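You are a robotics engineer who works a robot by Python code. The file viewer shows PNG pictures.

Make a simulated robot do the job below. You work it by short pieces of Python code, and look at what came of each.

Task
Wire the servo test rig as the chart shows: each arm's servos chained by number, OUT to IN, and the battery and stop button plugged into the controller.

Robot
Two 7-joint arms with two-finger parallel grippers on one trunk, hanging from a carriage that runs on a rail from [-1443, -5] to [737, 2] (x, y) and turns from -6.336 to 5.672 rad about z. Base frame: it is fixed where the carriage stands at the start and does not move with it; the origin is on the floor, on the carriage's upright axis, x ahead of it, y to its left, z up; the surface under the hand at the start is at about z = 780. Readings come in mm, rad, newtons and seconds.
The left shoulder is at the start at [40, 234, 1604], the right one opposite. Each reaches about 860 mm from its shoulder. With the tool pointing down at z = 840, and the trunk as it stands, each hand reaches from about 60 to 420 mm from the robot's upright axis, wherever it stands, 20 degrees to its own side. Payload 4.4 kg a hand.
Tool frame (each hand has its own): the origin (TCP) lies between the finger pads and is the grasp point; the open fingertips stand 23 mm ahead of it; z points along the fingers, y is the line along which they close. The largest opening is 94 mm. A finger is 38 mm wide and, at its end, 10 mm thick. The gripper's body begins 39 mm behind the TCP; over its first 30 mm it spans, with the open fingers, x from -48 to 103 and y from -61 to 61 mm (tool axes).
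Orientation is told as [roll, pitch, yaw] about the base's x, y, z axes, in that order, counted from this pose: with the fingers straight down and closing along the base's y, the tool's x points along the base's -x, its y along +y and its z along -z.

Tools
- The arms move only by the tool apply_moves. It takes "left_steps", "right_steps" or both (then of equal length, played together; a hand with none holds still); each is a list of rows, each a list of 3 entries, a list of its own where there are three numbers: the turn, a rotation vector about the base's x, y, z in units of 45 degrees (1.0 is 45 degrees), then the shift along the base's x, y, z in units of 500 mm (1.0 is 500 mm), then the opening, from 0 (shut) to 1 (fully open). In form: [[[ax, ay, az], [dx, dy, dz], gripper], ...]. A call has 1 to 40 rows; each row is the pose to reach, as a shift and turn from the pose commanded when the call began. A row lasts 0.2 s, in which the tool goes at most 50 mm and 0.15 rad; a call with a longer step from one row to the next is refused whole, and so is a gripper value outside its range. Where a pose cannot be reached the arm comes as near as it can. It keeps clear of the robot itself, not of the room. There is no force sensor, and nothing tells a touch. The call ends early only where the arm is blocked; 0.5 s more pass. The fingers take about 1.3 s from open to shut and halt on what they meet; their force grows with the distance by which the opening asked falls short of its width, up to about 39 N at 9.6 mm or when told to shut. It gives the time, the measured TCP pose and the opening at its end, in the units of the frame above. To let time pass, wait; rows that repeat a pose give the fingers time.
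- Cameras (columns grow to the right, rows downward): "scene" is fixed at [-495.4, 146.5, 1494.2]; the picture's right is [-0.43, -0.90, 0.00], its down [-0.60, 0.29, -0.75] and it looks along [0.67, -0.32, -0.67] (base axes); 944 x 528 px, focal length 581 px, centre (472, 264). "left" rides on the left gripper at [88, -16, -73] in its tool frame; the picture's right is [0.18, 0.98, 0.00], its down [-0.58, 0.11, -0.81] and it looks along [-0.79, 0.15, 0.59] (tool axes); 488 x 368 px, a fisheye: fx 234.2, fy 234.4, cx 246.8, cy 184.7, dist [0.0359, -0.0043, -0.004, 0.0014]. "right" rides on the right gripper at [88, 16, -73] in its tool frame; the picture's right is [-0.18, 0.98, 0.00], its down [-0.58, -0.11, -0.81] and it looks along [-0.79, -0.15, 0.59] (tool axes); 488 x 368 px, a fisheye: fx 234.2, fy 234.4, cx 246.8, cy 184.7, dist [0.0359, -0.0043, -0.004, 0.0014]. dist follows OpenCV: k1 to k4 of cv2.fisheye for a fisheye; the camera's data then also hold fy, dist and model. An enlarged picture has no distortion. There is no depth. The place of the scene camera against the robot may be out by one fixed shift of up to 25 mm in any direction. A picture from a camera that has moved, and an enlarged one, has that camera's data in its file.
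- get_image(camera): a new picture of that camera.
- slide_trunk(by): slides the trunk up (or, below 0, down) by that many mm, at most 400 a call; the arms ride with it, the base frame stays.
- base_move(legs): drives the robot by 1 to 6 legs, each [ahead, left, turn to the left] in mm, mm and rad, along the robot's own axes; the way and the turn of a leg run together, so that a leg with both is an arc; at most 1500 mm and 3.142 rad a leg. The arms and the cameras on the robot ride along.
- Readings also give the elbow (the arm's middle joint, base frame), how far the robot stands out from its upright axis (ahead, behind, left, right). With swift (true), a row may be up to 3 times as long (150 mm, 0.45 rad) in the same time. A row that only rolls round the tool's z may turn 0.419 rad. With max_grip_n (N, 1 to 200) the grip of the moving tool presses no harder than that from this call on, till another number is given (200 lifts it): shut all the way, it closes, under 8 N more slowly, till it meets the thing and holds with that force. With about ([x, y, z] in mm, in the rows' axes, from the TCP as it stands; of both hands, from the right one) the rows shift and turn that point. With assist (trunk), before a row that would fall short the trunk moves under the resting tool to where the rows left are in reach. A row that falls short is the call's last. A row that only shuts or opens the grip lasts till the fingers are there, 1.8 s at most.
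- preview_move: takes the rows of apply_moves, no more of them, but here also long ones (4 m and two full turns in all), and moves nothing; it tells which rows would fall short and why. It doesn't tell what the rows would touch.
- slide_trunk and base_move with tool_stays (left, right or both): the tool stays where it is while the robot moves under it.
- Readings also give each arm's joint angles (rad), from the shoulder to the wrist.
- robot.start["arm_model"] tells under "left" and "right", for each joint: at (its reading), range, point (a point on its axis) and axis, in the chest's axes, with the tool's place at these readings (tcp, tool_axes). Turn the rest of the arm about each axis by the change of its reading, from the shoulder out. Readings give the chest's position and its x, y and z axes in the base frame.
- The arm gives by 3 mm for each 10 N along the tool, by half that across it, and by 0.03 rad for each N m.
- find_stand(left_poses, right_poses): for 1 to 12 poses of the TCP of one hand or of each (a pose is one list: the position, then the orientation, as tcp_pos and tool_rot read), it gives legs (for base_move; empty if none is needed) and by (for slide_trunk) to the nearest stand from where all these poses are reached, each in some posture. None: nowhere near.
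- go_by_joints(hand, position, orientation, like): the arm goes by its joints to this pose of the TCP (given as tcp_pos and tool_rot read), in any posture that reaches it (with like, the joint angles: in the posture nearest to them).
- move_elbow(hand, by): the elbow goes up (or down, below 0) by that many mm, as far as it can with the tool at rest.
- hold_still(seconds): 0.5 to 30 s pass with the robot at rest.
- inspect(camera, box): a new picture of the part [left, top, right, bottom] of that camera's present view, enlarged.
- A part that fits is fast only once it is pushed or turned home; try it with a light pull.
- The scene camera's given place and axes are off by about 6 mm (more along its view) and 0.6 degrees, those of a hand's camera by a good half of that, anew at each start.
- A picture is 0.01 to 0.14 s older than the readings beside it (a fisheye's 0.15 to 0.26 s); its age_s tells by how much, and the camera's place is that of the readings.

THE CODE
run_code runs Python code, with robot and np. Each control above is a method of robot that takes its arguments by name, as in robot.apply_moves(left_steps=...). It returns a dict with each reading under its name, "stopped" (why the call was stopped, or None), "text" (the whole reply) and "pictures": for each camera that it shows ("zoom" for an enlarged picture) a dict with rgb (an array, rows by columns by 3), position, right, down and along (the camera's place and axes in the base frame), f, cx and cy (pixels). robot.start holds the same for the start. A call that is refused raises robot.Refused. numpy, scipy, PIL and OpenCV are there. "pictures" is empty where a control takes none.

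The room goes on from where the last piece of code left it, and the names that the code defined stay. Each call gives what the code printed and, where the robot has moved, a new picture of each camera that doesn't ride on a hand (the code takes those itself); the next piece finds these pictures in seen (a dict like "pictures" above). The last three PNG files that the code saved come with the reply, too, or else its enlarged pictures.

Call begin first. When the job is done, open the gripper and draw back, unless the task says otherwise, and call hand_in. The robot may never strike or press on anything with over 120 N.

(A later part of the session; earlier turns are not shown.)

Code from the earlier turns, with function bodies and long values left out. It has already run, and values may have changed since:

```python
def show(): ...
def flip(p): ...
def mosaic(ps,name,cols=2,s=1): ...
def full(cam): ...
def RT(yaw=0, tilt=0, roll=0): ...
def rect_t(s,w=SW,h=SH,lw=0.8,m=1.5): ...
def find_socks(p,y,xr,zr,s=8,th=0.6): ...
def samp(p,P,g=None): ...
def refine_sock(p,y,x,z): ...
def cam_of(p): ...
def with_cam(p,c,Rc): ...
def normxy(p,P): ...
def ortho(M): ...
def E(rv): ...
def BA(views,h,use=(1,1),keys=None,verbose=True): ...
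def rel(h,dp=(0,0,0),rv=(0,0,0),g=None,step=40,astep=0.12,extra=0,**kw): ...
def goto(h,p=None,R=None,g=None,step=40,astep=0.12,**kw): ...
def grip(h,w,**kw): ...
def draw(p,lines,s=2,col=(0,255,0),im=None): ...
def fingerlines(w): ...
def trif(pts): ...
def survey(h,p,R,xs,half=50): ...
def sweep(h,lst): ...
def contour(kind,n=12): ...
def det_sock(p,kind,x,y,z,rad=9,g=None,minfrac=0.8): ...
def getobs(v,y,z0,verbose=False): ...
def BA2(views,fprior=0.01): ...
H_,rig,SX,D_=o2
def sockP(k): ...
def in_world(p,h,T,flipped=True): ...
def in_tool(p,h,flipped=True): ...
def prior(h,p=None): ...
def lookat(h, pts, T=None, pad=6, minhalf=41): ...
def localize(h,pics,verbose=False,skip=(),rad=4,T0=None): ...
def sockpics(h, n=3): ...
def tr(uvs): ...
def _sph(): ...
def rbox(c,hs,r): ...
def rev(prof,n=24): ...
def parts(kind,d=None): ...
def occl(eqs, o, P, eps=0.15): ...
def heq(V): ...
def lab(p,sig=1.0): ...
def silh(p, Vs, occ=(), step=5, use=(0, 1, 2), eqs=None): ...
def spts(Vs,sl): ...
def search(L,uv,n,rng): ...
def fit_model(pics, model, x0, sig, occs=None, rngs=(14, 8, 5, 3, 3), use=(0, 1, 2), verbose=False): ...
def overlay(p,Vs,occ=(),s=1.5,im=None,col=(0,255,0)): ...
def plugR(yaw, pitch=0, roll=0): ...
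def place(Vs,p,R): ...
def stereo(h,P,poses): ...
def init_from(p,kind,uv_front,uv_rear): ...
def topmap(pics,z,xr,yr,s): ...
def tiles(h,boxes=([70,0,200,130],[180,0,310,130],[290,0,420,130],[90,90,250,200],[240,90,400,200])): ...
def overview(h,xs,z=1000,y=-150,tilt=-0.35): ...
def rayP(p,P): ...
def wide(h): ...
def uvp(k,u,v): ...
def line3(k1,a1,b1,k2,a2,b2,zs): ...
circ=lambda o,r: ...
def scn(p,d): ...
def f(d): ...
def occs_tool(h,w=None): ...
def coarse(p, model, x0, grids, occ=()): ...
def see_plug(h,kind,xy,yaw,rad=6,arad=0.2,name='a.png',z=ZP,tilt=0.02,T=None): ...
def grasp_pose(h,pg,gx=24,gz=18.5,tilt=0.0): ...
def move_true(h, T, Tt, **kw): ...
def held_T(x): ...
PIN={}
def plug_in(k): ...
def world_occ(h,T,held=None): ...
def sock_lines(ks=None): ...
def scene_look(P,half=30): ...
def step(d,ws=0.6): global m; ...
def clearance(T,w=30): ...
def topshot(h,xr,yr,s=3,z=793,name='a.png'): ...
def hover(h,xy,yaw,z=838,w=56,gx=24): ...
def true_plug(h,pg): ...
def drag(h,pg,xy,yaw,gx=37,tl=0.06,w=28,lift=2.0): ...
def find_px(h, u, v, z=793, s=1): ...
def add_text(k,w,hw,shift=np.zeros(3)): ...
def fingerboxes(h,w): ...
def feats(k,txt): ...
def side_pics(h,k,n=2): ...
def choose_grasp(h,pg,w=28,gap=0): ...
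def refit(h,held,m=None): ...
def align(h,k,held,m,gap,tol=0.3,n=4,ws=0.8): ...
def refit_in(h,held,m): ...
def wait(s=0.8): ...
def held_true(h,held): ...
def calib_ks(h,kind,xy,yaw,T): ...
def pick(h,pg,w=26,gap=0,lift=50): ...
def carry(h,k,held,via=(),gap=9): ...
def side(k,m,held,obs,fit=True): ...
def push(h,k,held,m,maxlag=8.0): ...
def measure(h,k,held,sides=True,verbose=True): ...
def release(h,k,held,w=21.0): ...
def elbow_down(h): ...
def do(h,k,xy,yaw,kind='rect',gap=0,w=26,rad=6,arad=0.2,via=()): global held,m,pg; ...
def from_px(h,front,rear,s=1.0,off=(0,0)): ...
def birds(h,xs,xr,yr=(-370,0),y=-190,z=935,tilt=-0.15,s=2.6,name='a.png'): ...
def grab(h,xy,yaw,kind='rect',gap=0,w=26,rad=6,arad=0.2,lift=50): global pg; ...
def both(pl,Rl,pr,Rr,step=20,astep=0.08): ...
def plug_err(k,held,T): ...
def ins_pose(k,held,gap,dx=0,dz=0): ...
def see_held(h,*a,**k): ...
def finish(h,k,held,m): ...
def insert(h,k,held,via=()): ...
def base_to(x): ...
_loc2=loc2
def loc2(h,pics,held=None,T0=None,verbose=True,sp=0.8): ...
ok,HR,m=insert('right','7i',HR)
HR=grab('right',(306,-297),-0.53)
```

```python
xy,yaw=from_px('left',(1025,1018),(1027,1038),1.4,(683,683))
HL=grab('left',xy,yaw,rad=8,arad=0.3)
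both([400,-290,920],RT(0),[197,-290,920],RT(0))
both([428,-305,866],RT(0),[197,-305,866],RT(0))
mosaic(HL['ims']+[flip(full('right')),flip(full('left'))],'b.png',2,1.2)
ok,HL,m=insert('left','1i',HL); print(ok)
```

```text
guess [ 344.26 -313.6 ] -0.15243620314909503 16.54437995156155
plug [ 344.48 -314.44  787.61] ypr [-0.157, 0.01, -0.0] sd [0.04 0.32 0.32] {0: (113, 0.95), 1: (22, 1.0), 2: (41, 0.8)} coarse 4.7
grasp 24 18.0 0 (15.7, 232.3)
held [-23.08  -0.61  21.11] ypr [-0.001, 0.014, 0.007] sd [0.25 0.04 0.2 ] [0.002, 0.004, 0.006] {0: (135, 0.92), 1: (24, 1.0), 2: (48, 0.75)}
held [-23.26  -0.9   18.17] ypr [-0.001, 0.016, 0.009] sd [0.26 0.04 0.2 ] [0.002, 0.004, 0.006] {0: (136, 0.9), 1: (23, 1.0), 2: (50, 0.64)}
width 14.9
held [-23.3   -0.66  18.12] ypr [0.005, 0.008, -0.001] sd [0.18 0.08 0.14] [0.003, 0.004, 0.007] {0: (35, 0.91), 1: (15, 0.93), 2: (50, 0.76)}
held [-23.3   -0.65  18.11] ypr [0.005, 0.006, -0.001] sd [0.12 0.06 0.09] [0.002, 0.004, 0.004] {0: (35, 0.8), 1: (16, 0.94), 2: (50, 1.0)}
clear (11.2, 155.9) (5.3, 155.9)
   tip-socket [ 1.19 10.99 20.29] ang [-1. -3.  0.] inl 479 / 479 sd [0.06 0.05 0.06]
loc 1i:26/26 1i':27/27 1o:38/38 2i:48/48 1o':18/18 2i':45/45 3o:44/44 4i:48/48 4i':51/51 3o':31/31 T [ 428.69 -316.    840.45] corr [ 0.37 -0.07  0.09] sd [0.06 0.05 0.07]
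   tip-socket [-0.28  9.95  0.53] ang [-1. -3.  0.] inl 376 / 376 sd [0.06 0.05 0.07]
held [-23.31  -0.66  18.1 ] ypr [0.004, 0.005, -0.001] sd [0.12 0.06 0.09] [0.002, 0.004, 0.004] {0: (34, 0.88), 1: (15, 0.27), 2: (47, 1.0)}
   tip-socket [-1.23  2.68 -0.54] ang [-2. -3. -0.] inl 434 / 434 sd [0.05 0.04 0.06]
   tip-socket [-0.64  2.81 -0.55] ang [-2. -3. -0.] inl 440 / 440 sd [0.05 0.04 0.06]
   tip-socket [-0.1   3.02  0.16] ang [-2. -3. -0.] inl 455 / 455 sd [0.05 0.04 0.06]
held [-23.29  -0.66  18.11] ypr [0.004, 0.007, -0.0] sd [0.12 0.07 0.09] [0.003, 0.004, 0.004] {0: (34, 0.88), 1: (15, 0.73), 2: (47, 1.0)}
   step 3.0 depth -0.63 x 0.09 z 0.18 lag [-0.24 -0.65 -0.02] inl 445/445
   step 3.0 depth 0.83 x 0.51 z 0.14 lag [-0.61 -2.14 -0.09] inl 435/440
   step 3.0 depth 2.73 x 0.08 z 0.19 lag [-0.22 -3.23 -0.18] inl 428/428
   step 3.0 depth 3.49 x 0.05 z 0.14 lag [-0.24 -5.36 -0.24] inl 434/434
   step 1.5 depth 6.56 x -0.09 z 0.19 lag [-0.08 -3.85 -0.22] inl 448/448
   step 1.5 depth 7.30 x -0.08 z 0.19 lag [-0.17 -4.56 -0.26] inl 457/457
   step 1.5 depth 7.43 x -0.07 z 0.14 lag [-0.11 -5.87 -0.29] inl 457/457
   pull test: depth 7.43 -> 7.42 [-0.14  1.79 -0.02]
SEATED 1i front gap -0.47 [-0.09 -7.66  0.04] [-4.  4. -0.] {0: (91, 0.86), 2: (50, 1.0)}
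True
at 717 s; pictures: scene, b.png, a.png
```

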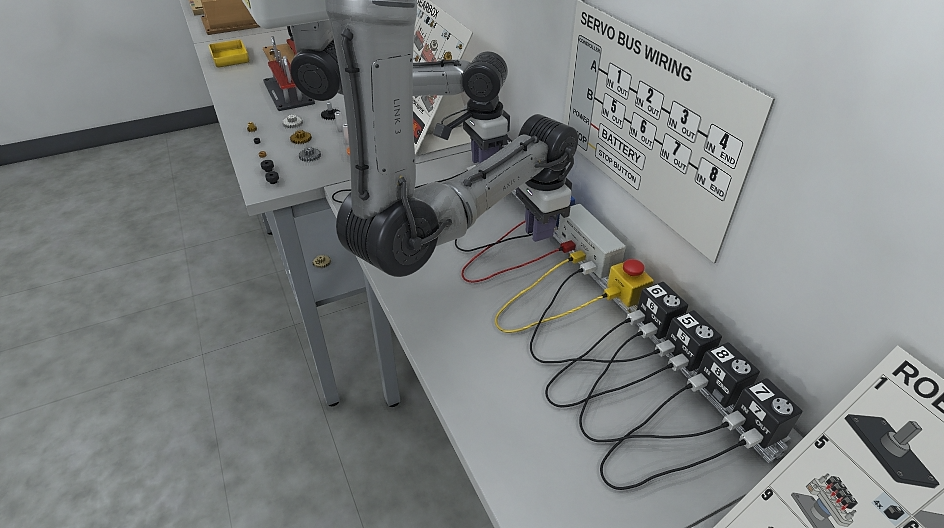

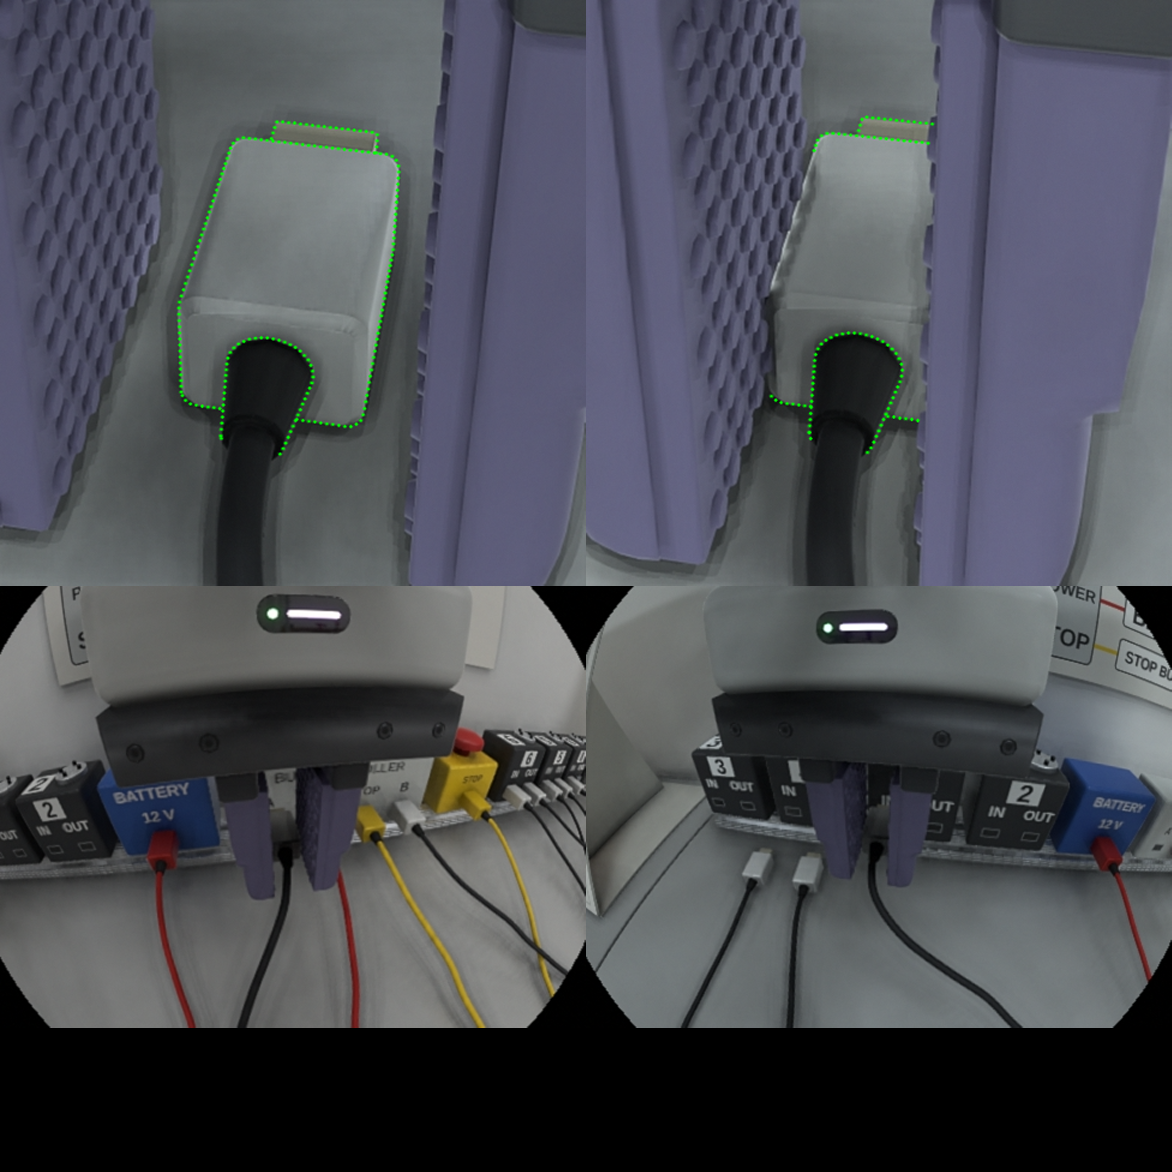

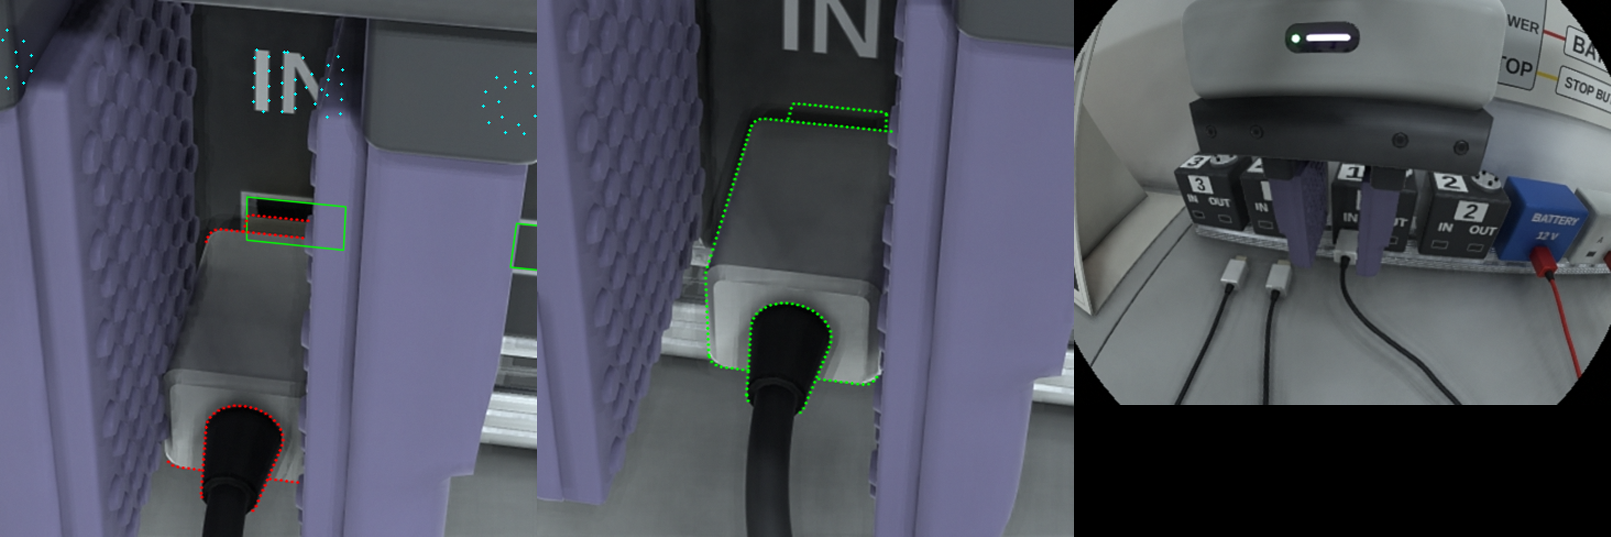

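```python
goto('left',[480,-260,900],RT(0))
ok,HR,m=insert('right','A',HR); print(ok)
```

```text
held [-24.9    0.91  17.59] ypr [-0.009, 0.014, 0.0] sd [0.11 0.06 0.1 ] [0.002, 0.003, 0.004] {0: (57, 0.33), 1: (16, 1.0), 2: (52, 0.85)}
clear (10.7, 388.9) (6.5, 388.9)
   tip-socket [-1.34 12.83 18.96] ang [3. 1. 1.] inl 212 / 213 sd [0.09 0.06 0.07]
loc A:24/24 bat':15/15 ST':10/10 B':15/15 T [ 195.46 -315.88  838.63] corr [-0.75 -0.81 -1.29] sd [0.1  0.14 0.11]
   tip-socket [-0.3   9.16 -0.5 ] ang [3. 1. 0.] inl 64 / 64 sd [0.1  0.14 0.11]
held [-24.93   0.9   17.53] ypr [-0.009, 0.01, 0.0] sd [0.12 0.06 0.1 ] [0.002, 0.004, 0.004] {0: (50, 0.52), 1: (15, 0.73), 2: (48, 1.0)}
   tip-socket [ 0.05  2.06 -0.44] ang [-1.  1.  0.] inl 172 / 172 sd [0.07 0.06 0.07]
   tip-socket [0.51 3.1  0.52] ang [0. 0. 1.] inl 199 / 199 sd [0.07 0.06 0.07]
   tip-socket [ 0.57  2.99 -0.52] ang [0. 1. 0.] inl 163 / 163 sd [0.07 0.06 0.07]
   tip-socket [-0.4   3.56 -0.57] ang [0. 0. 1.] inl 151 / 151 sd [0.07 0.07 0.07]
   tip-socket [0.55 3.1  0.39] ang [2. 0. 1.] inl 184 / 184 sd [0.07 0.06 0.07]
held [-24.94   0.91  17.5 ] ypr [-0.009, 0.009, -0.0] sd [0.12 0.06 0.09] [0.002, 0.003, 0.004] {0: (51, 0.63), 1: (15, 1.0), 2: (48, 1.0)}
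   step 3.0 depth -0.62 x 0.03 z -0.00 lag [ 0.6  -0.69  0.4 ] inl 202/202
   step 3.0 depth 1.32 x -0.23 z -0.08 lag [ 0.83 -1.78  0.49] inl 227/227
   step 3.0 depth 2.39 x -0.15 z -0.13 lag [ 0.7  -3.72  0.58] inl 236/236
   step 1.5 depth 3.35 x -0.07 z -0.08 lag [ 0.69 -4.28  0.49] inl 250/250
   step 1.5 depth 4.22 x 0.08 z -0.15 lag [ 0.48 -4.83  0.62] inl 255/255
   step 1.5 depth 4.32 x 0.09 z -0.14 lag [ 0.48 -6.23  0.62] inl 255/255
   step 1.5 depth 8.07 x 0.19 z -0.10 lag [ 0.36 -3.98  0.61] inl 272/272
   step 1.5 depth 8.09 x 0.18 z -0.10 lag [ 0.4  -5.42  0.57] inl 272/272
   pull test: depth 8.09 -> 8.07 [0.45 1.79 0.79]
SEATED A front gap -0.45 [ 0.24 -7.64  0.19] [-11.   1.  -2.] {0: (100, 0.87), 2: (52, 0.98)}
True
at 745 s; pictures: scene, a.png
```

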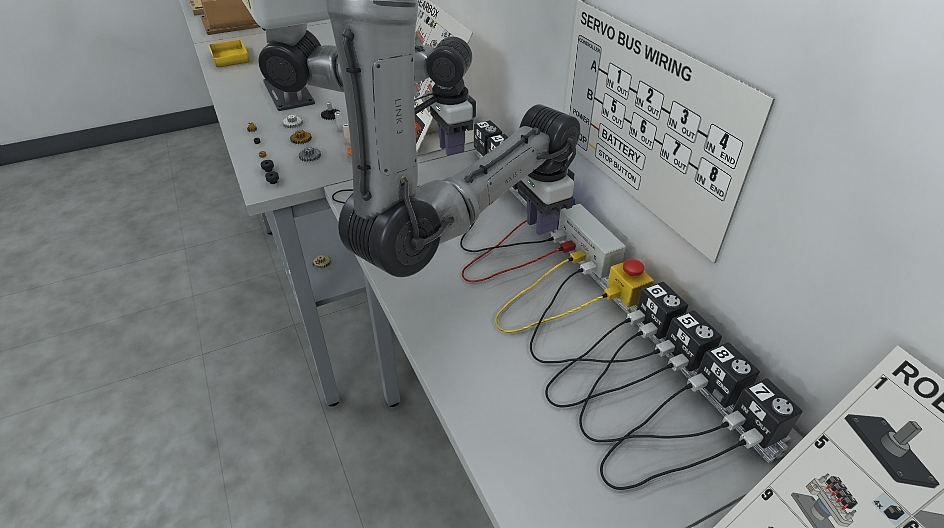

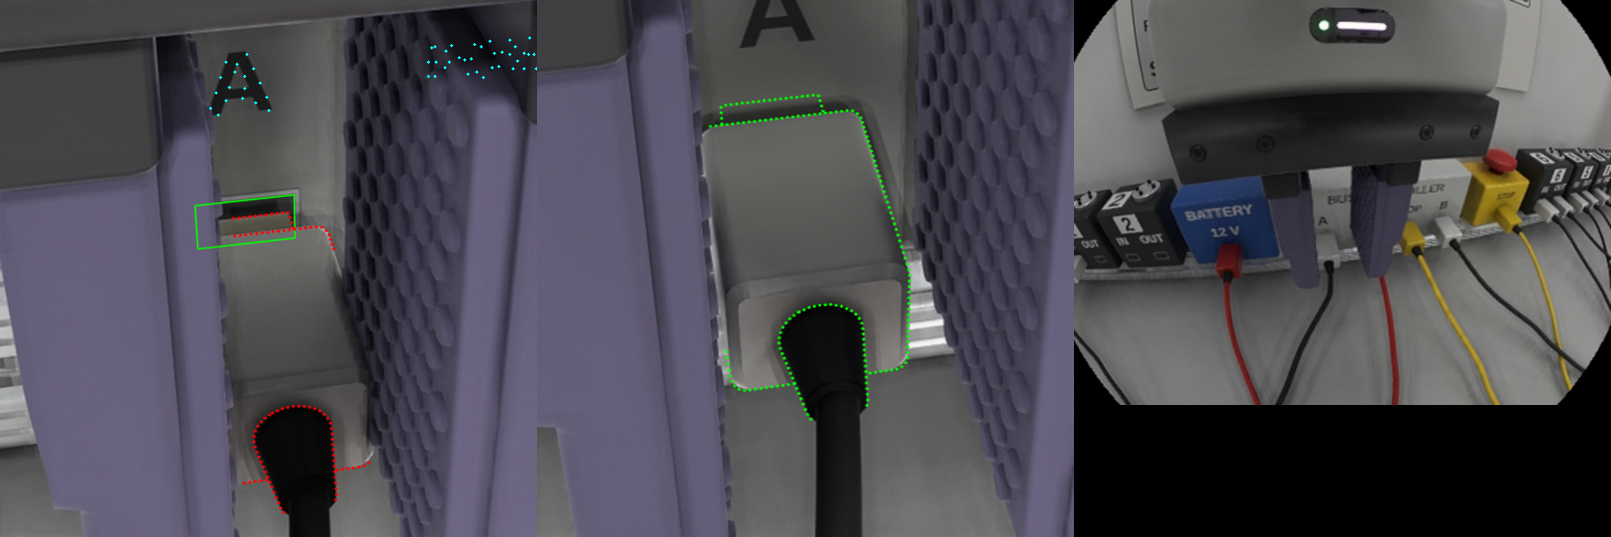

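```python
goto('right',[300,-260,900],RT(0),g=56/94)
HL=grab('left',(523,-341),0.08,lift=45)
goto('left',[540,-250,868],RT(0.05,0.08),step=15,astep=0.06)
print(clearance((np.array([600,-190,868]),RT(0.05,0.08)),16))
goto('left',[600,-190,868],step=15); wait(0.5)
goto('right',[450,-280,890],RT(0)); wait(0.5)
mosaic(HL['ims']+[flip(full('right')),flip(full('left'))],'a.png',2,1.4); show()
```

```text
plug [ 522.63 -337.34  788.1 ] ypr [0.102, 0.011, -0.002] sd [0.07 0.27 0.29] {0: (122, 0.94), 1: (25, 1.0), 2: (45, 0.89)} coarse 4.6
grasp 30 21.9 0.08 (5.4, 62.6)
held [-30.09  -1.58  25.02] ypr [0.0, 0.093, 0.014] sd [0.32 0.05 0.25] [0.002, 0.004, 0.007] {0: (126, 0.75), 1: (20, 1.0), 2: (44, 0.8)}
held [-29.7   -0.3   22.84] ypr [0.002, 0.094, 0.019] sd [0.32 0.05 0.24] [0.002, 0.004, 0.007] {0: (127, 0.77), 1: (21, 0.9), 2: (46, 0.78)}
width 14.8
held [-29.68  -0.73  22.85] ypr [0.002, 0.092, 0.002] sd [0.19 0.08 0.15] [0.003, 0.003, 0.007] {0: (43, 0.56), 1: (12, 0.92), 2: (46, 0.74)}
(122.2, 55.0)
t 760.4
left_tcp_pos [599.5, -190.7, 869.4]
left_tool_rot [0.0, -0.079, -1.518]
left_grip_width 14.8
left_joint angles [-0.435, 0.524, -0.496, 2.112, 0.152, -1.414, 0.7]
left_elbow [787.9, 82.2, 1091.7]
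right_tcp_pos [449.3, -279.3, 891.0]
right_tool_rot [0.0, 0.004, -1.572]
right_grip_width 55.9
right_joint angles [-0.073, -0.169, -0.735, 1.651, -0.175, -1.71, 0.728]
right_elbow [228.5, -38.3, 1040.3]
robot x, y, heading [381.4, -1.5, -1.549]
stands out [336.0, 151.0, 488.0, 301.0]
chest position [377.8, 0.3, 1404.8]
trunk travel left (down, up) [-541.0, 229.0]
at 760 s; pictures: scene, a.png
```

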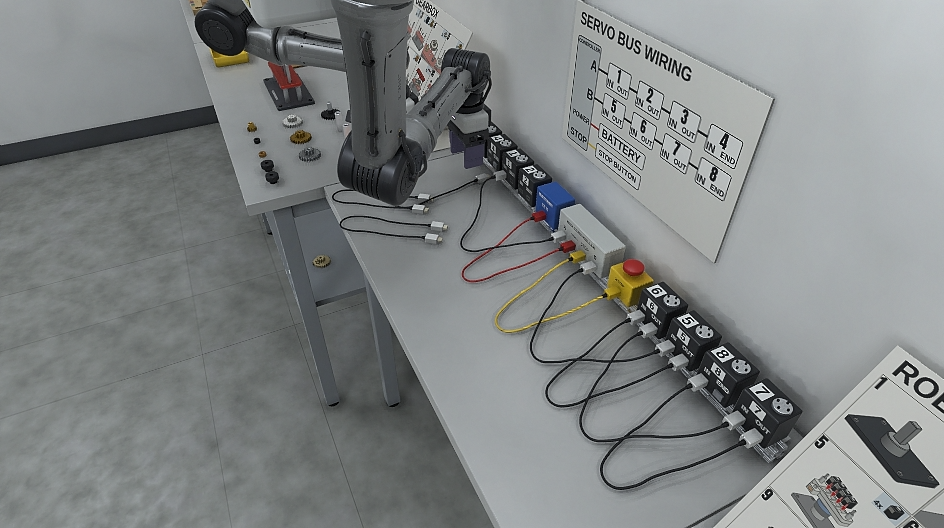

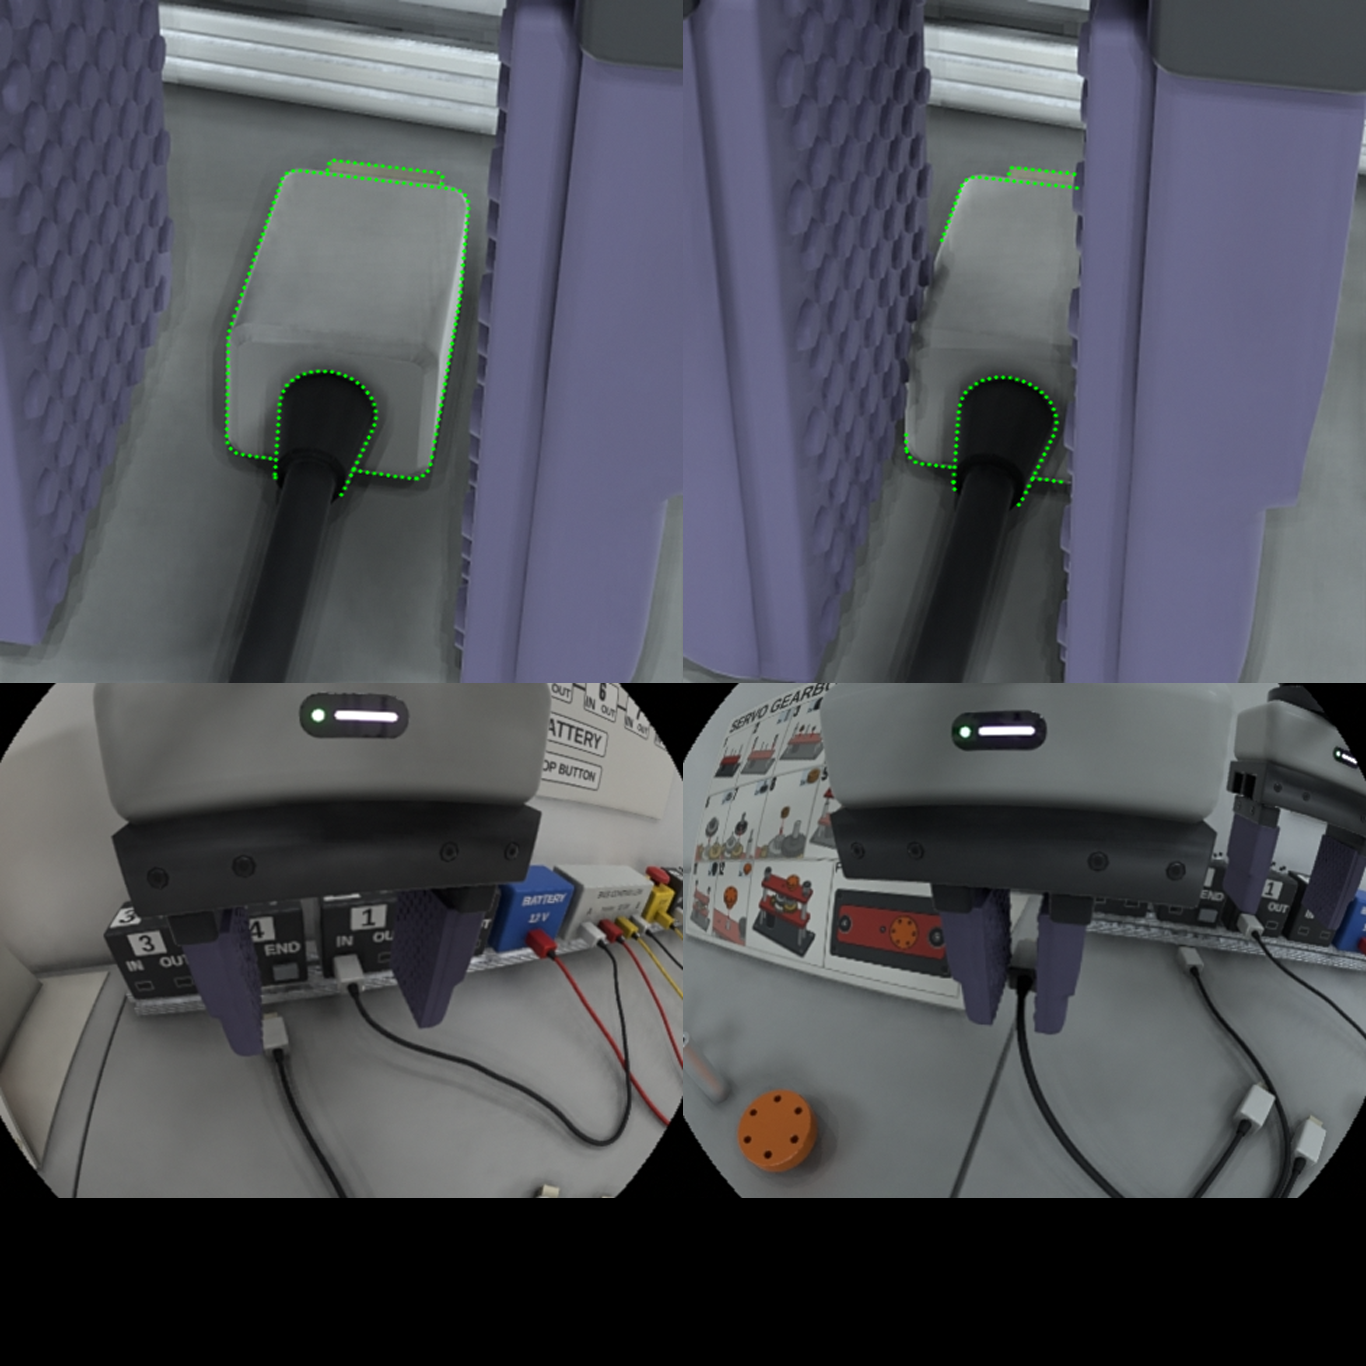

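```python
xy,yaw=from_px('right',(272,1019),(277,1039),1.4,(0,683))
HR=grab('right',xy,yaw,rad=8,arad=0.3,lift=50)
both([590,-190,940],RT(0,0.08),[440,-250,940],RT(0,0.05))
both([545,-280,930],RT(0,0.08),[410,-285,930],RT(0,0.05))
both([538,-300,868],RT(0,0.08),[410,-290,875],RT(0,0.05))
mosaic(HR['ims']+[flip(full('right')),flip(full('left'))],'b.png',2,1.2)
ok,HL,m=insert('left','3o',HL); print(ok)
```

```text
guess [ 482.35 -341.54] 0.13038767782885902 17.82768223877945
plug [ 484.52 -339.56  788.  ] ypr [0.097, 0.009, 0.002] sd [0.04 0.3  0.31] {0: (115, 0.94), 1: (23, 1.0), 2: (42, 0.9)} coarse 4.7
grasp 32 22.6 0.09 (6.0, 102.5)
held [-30.04   1.57  25.53] ypr [-0.005, 0.102, -0.007] sd [0.29 0.04 0.24] [0.002, 0.003, 0.006] {0: (132, 0.77), 1: (22, 0.91), 2: (48, 0.79)}
held [-31.3    1.51  21.88] ypr [-0.005, 0.101, -0.006] sd [0.29 0.04 0.23] [0.002, 0.003, 0.006] {0: (133, 0.77), 1: (21, 0.95), 2: (47, 0.79)}
width 14.6
held [-31.3   1.1  21.9] ypr [-0.001, 0.101, 0.0] sd [0.19 0.07 0.15] [0.003, 0.003, 0.007] {0: (45, 0.56), 1: (12, 0.92), 2: (48, 0.75)}
held [-29.74  -0.69  22.78] ypr [0.002, 0.091, 0.002] sd [0.12 0.06 0.1 ] [0.002, 0.003, 0.004] {0: (42, 0.67), 1: (12, 0.92), 2: (45, 0.91)}
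clear (17.0, 45.9) (12.0, 45.9)
   tip-socket [ 0.61 11.79 19.57] ang [1. 3. 3.] inl 290 / 290 sd [0.08 0.13 0.11]
loc 3o:14/14 3o':41/41 4i:48/48 4i':57/57 4e':113/113 T [ 539.49 -308.08  841.94] corr [0.28 0.08 0.79] sd [0.07 0.12 0.1 ]
   tip-socket [0.42 9.25 0.03] ang [0. 5. 1.] inl 273 / 273 sd [0.07 0.12 0.1 ]
held [-29.72  -0.73  22.83] ypr [0.002, 0.092, 0.002] sd [0.12 0.06 0.1 ] [0.002, 0.003, 0.004] {0: (40, 0.53), 1: (11, 1.0), 2: (42, 0.9)}
   tip-socket [-0.71  2.49  0.29] ang [1. 4. 2.] inl 311 / 311 sd [0.06 0.12 0.09]
   tip-socket [-0.67  2.51  0.26] ang [1. 4. 2.] inl 310 / 310 sd [0.06 0.12 0.09]
   tip-socket [-0.19  3.42  0.21] ang [1. 4. 2.] inl 303 / 303 sd [0.06 0.12 0.09]
held [-29.72  -0.74  22.84] ypr [0.001, 0.092, 0.002] sd [0.12 0.06 0.1 ] [0.002, 0.003, 0.004] {0: (40, 0.6), 1: (11, 1.0), 2: (42, 0.9)}
   step 3.0 depth 0.16 x -0.46 z 0.18 lag [0.38 0.25 0.01] inl 295/296
   step 3.0 depth 0.99 x -0.78 z 0.18 lag [ 0.64 -1.91 -0.1 ] inl 296/296
   step 3.0 depth 3.08 x -0.39 z 0.21 lag [ 0.27 -2.83 -0.2 ] inl 290/290
   step 3.0 depth 6.53 x -0.39 z 0.15 lag [ 0.27 -2.43 -0.07] inl 287/287
   step 3.0 depth 7.72 x -0.38 z 0.16 lag [ 0.3  -4.19 -0.17] inl 286/286
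   step 1.5 depth 7.77 x -0.40 z 0.08 lag [ 0.3  -5.6  -0.18] inl 284/286
   pull test: depth 7.77 -> 7.75 [0.18 1.71 0.19]
SEATED 3o front gap -0.41 [-0.3  -7.6   0.31] [-11.  -6.   1.] {0: (82, 0.82), 2: (46, 0.98)}
True
at 799 s; pictures: scene, b.png, a.png
```

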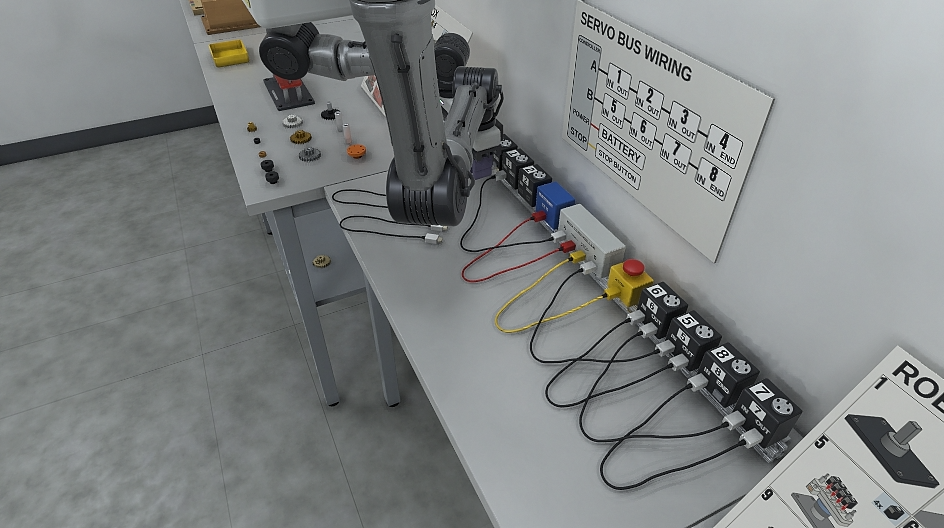

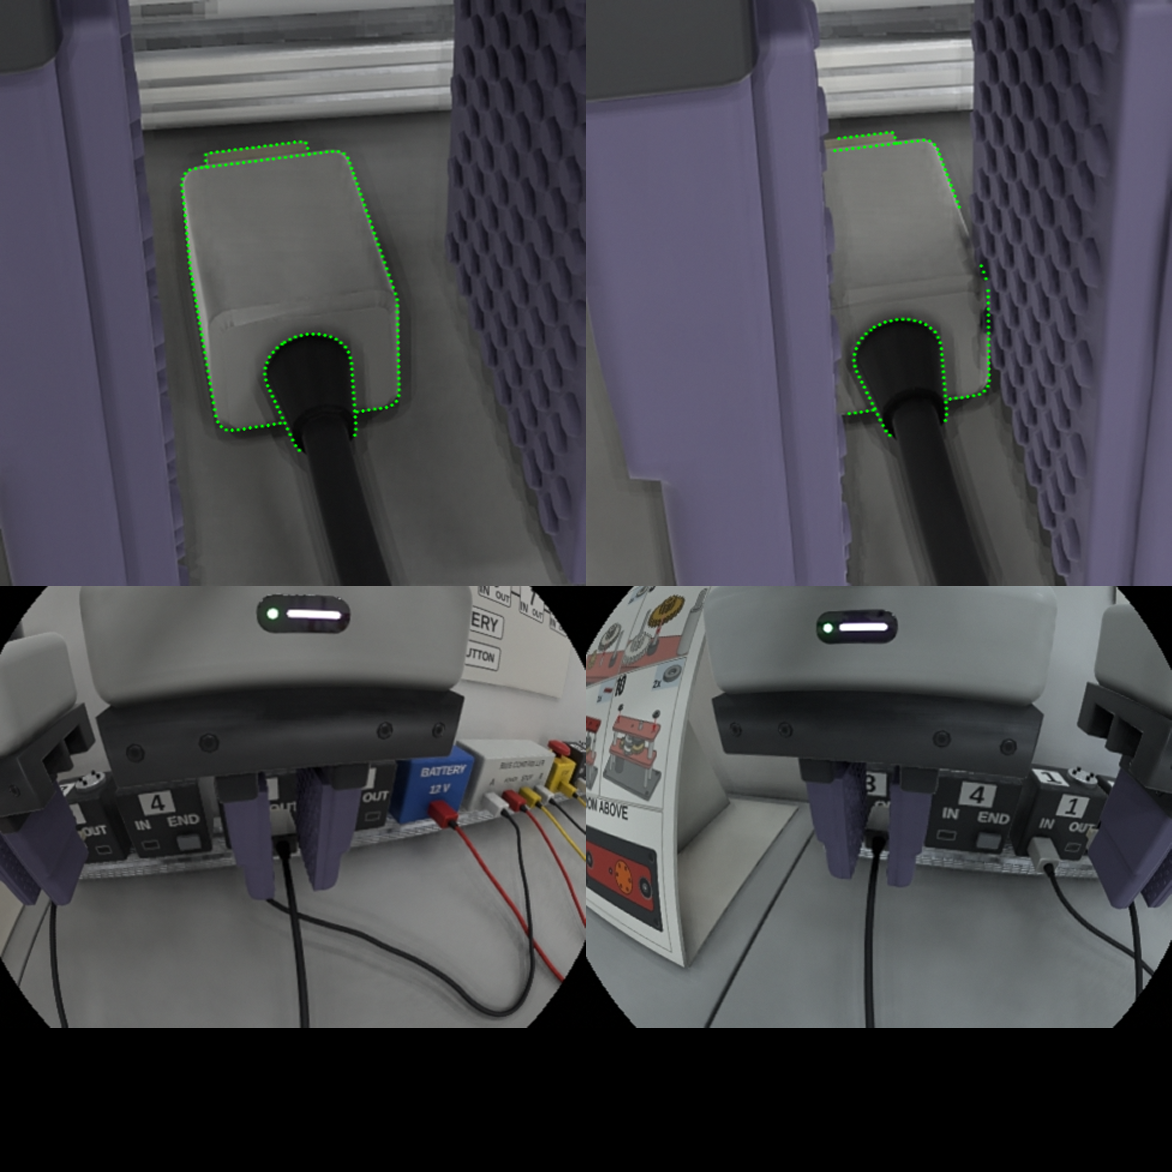

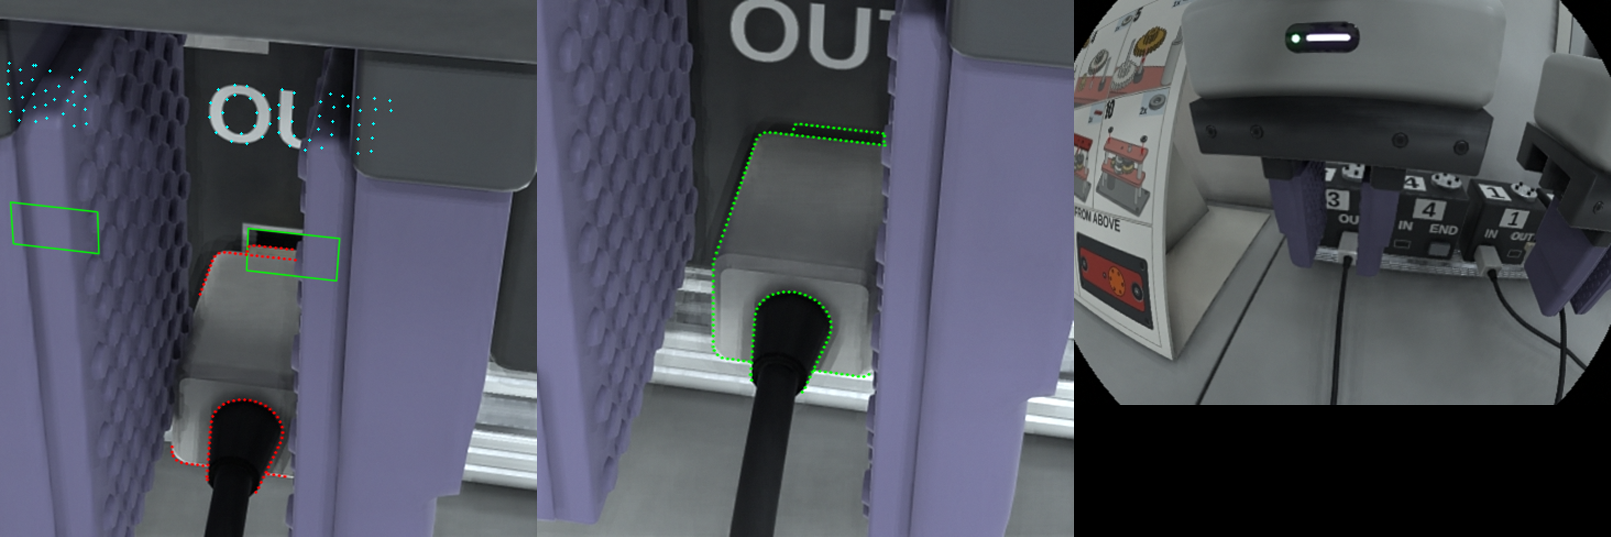

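```python
goto('left',[560,-200,925],RT(0)); goto('left',[640,-150,930],RT(0))
goto('right',[420,-295,960]); goto('right',[498,-300,960])
ok,HR,m=insert('right','4i',HR); print(ok)
if ok:
    pics=birds('right',[450,340],(250,600),(-370,-60),s=3.6,name='b.png')
```

```text
held [-31.28   1.07  21.9 ] ypr [-0.003, 0.103, 0.0] sd [0.12 0.06 0.1 ] [0.002, 0.003, 0.004] {0: (66, 0.59), 1: (12, 0.92), 2: (48, 0.96)}
clear (17.5, 87.4) (13.0, 87.4)
   tip-socket [-0.41 12.18 19.66] ang [-1.  0.  3.] inl 437 / 439 sd [0.08 0.06 0.08]
loc 4i:18/18 4i':3/6 3i:48/48 3i':17/17 3o':21/21 1o:46/48 1i':14/14 1o':33/33 T [ 496.65 -307.68  838.77] corr [-0.5  -1.   -0.81] sd [0.09 0.07 0.08]
   tip-socket [-0.78  8.34 -1.49] ang [-1.  1.  1.] inl 200 / 205 sd [0.09 0.07 0.08]
held [-31.23   1.04  21.94] ypr [-0.004, 0.105, 0.0] sd [0.12 0.06 0.1 ] [0.002, 0.003, 0.004] {0: (57, 0.51), 1: (11, 1.0), 2: (43, 0.93)}
   tip-socket [0.28 3.17 0.67] ang [1. 0. 2.] inl 369 / 378 sd [0.06 0.05 0.07]
   tip-socket [-0.68  3.75 -0.49] ang [1. 0. 1.] inl 324 / 330 sd [0.07 0.05 0.07]
   tip-socket [0.24 3.28 0.51] ang [1. 0. 2.] inl 378 / 383 sd [0.06 0.05 0.07]
   tip-socket [0.23 3.31 0.49] ang [1. 0. 2.] inl 372 / 378 sd [0.06 0.05 0.07]
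   tip-socket [ 0.25  3.31 -0.54] ang [1. 0. 2.] inl 329 / 335 sd [0.07 0.05 0.07]
held [-31.26   1.05  21.89] ypr [-0.004, 0.102, 0.0] sd [0.12 0.06 0.1 ] [0.002, 0.003, 0.004] {0: (60, 0.53), 1: (11, 1.0), 2: (44, 0.93)}
   step 3.0 depth -1.05 x 0.19 z -0.33 lag [ 0.04 -0.92 -0.05] inl 372/380
   step 3.0 depth 0.64 x -0.02 z -0.31 lag [ 0.23 -2.25 -0.15] inl 382/386
   step 3.0 depth 1.92 x 0.14 z -0.30 lag [ 0.02 -4.01 -0.16] inl 407/410
   slip [-0.61 -0.03 -0.03  0.   -0.02 -0.  ] {0: (41, 0.85), 2: (44, 0.93)}
   step 1.5 depth 3.23 x 0.15 z -0.07 lag [-0.   -4.76 -0.26] inl 409/419
   step 1.5 depth 4.42 x 0.18 z 0.04 lag [-0.07 -5.37 -0.26] inl 416/429
   step 1.5 depth 6.57 x 0.18 z 0.13 lag [-0.05 -4.57 -0.33] inl 416/430
   step 1.5 depth 7.94 x 0.11 z 0.20 lag [ 0.16 -4.7  -0.56] inl 420/433
   step 1.5 depth 7.92 x 0.10 z 0.16 lag [ 0.06 -6.05 -0.68] inl 429/436
   pull test: depth 7.92 -> 7.86 [ 0.12  1.64 -0.11]
SEATED 4i front gap -0.24 [ 0.17 -7.43  0.44] [-40.  -1.   1.] {0: (104, 0.83), 2: (48, 0.98)}
True
[84.0, -12.8, 1033.9]
at 834 s; pictures: scene, a.png, b.png
```

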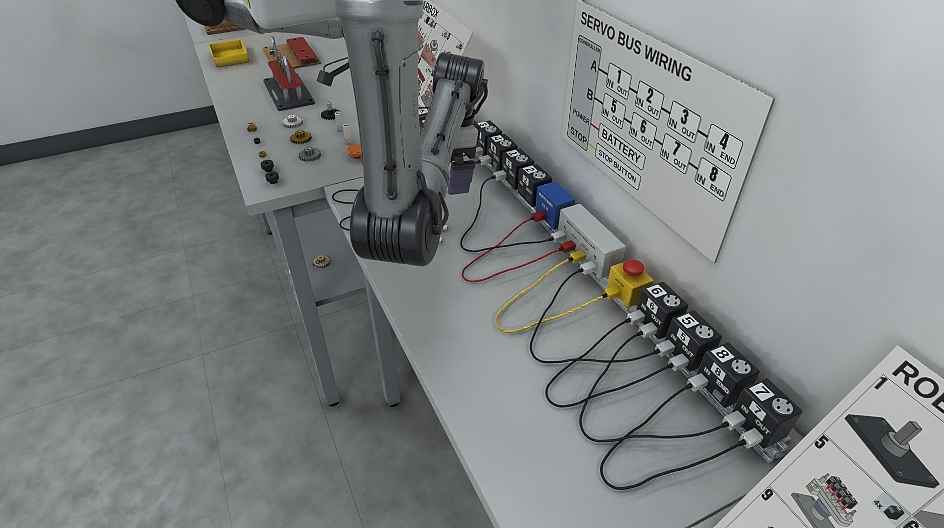

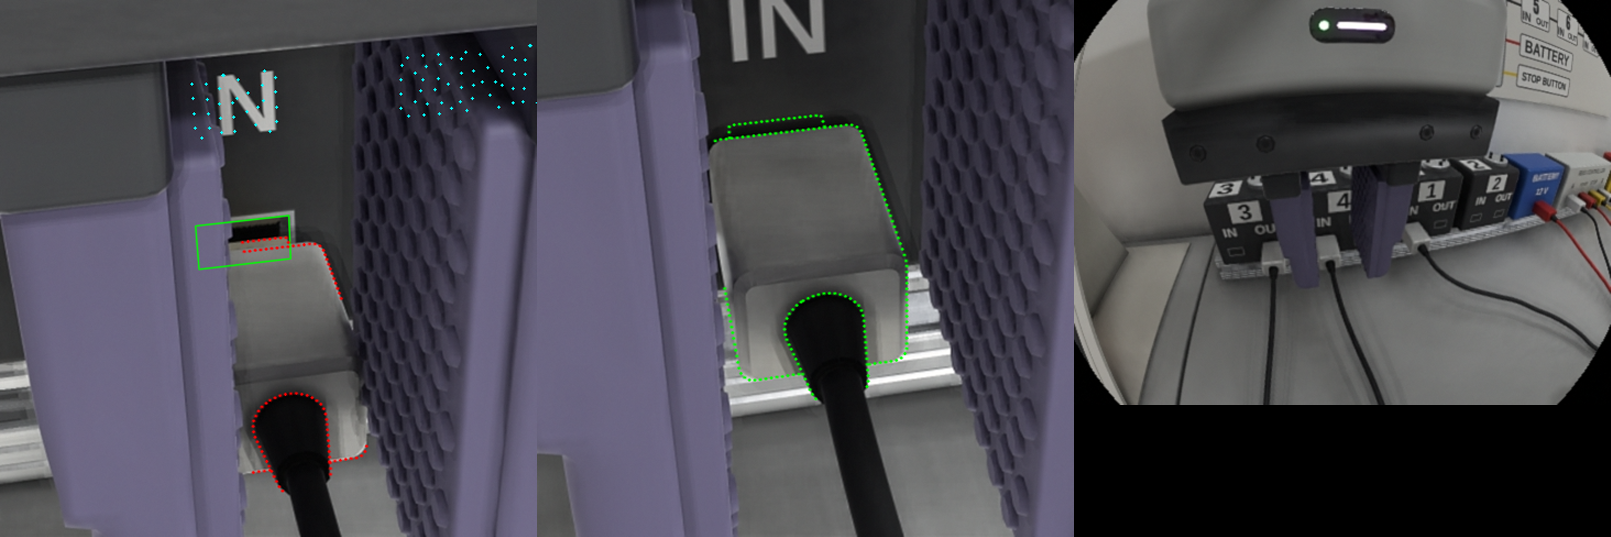

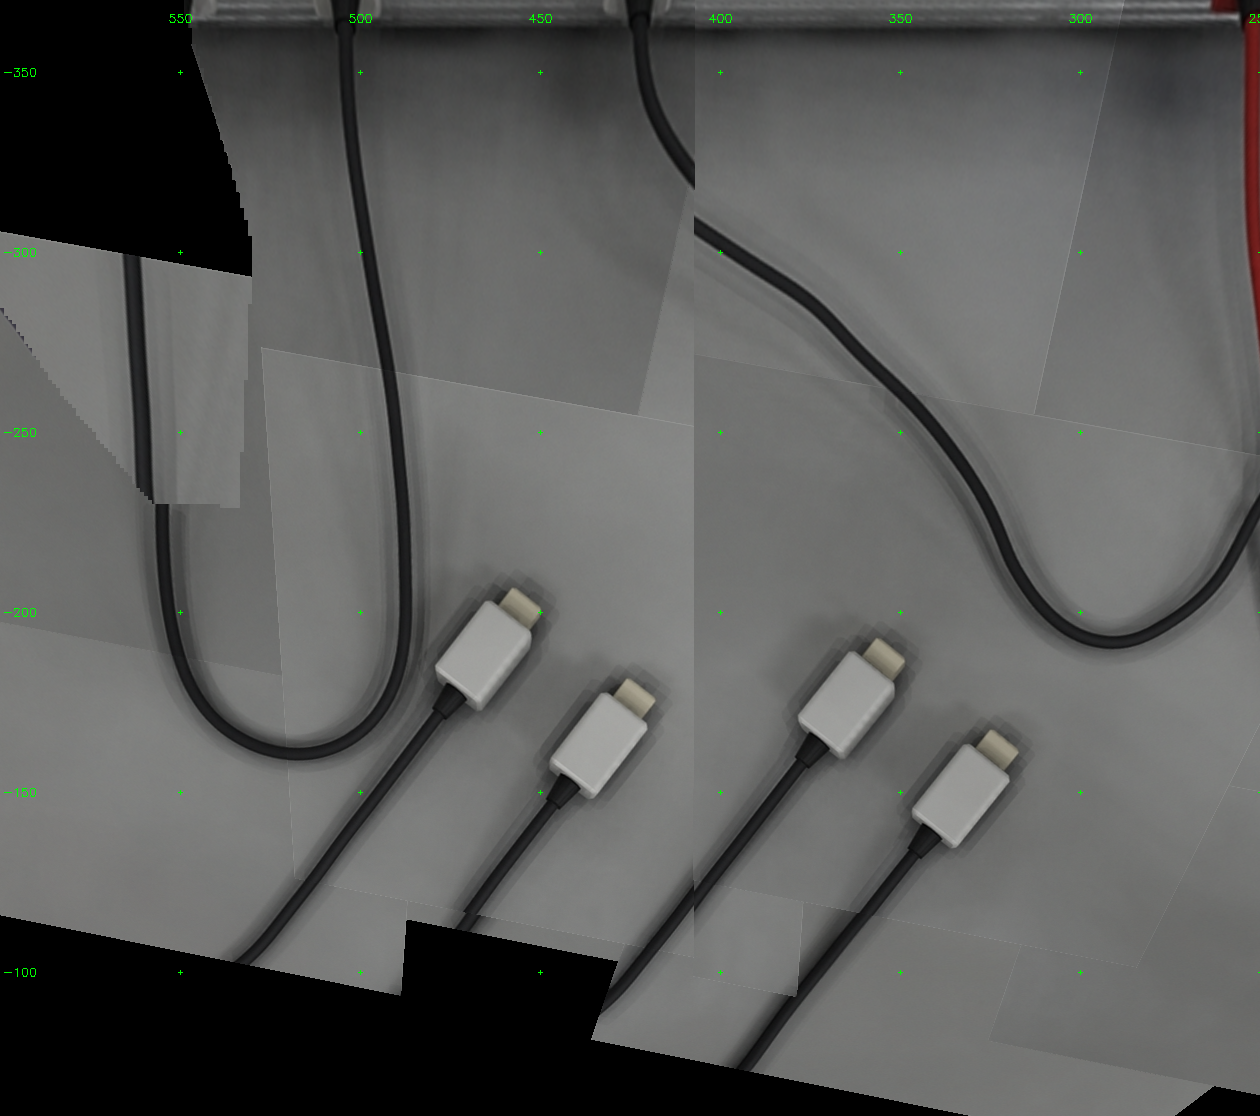

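```python
show()
print(SX, PIN)
p=robot.get_image(camera='scene')
from PIL import Image
Image.fromarray(p['pictures']['scene']['rgb']).save('s.png')
mosaic([flip(full('left')),flip(full('right'))],'a.png',2,1.4)
```

```text
t 834.0
left_tcp_pos [639.4, -152.4, 931.6]
left_tool_rot [-0.001, 0.001, -1.567]
left_grip_width 20.7
left_joint angles [-0.562, 0.688, -0.387, 2.34, 0.302, -1.527, 0.695]
left_elbow [840.6, 105.6, 1137.8]
right_tcp_pos [337.7, -189.5, 934.0]
right_tool_rot [0.001, 0.154, -1.573]
right_grip_width 94.4
right_joint angles [-0.141, 0.215, -0.848, 2.107, 0.166, -1.943, 0.941]
right_elbow [84.0, -12.8, 1033.9]
robot x, y, heading [381.4, -1.5, -1.549]
stands out [274.0, 172.0, 542.0, 368.0]
chest position [378.5, 1.2, 1403.9]
trunk travel left (down, up) [-541.0, 229.0]
{'3i': np.float64(568.5298262029562), '3o': np.float64(538.4981867415383), '4i': np.float64(498.5594211461546), '1i': np.float64(428.5116312731209), '1o': np.float64(398.5411674097505), '2i': np.float64(358.5464374761045), '2o': np.float64(328.56719106295503), 'bat': np.float64(266.6585776764291), 'A': np.float64(196.863834487455), 'PW': np.float64(164.8830302560294), 'ST': np.float64(132.90642943257222), 'B': np.float64(100.95291365748227), 'stop': np.float64(30.885191875182393), '6i': np.float64(-30.9476505421196), '6o': np.float64(-60.887508630957456), '5i': np.float64(-100.88377201115651), '5o': np.float64(-130.89865873229493), '8i': np.float64(-170.9569531810041), '7i': np.float64(-240.89168511937072), '7o': np.float64(-270.89480595575054)} {'8i': 'rect', '7o': 'rect', 'ST': 'st', 'stop': 'st', '6i': 'rect', '5o': 'rect', 'PW': 'pw', 'bat': 'pw', 'B': 'rect', '5i': 'rect', '6o': 'rect', '7i': 'rect', '1i': 'rect', 'A': 'rect', '3o': 'rect', '4i': 'rect'}
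at 834 s; pictures: s.png, a.png
```

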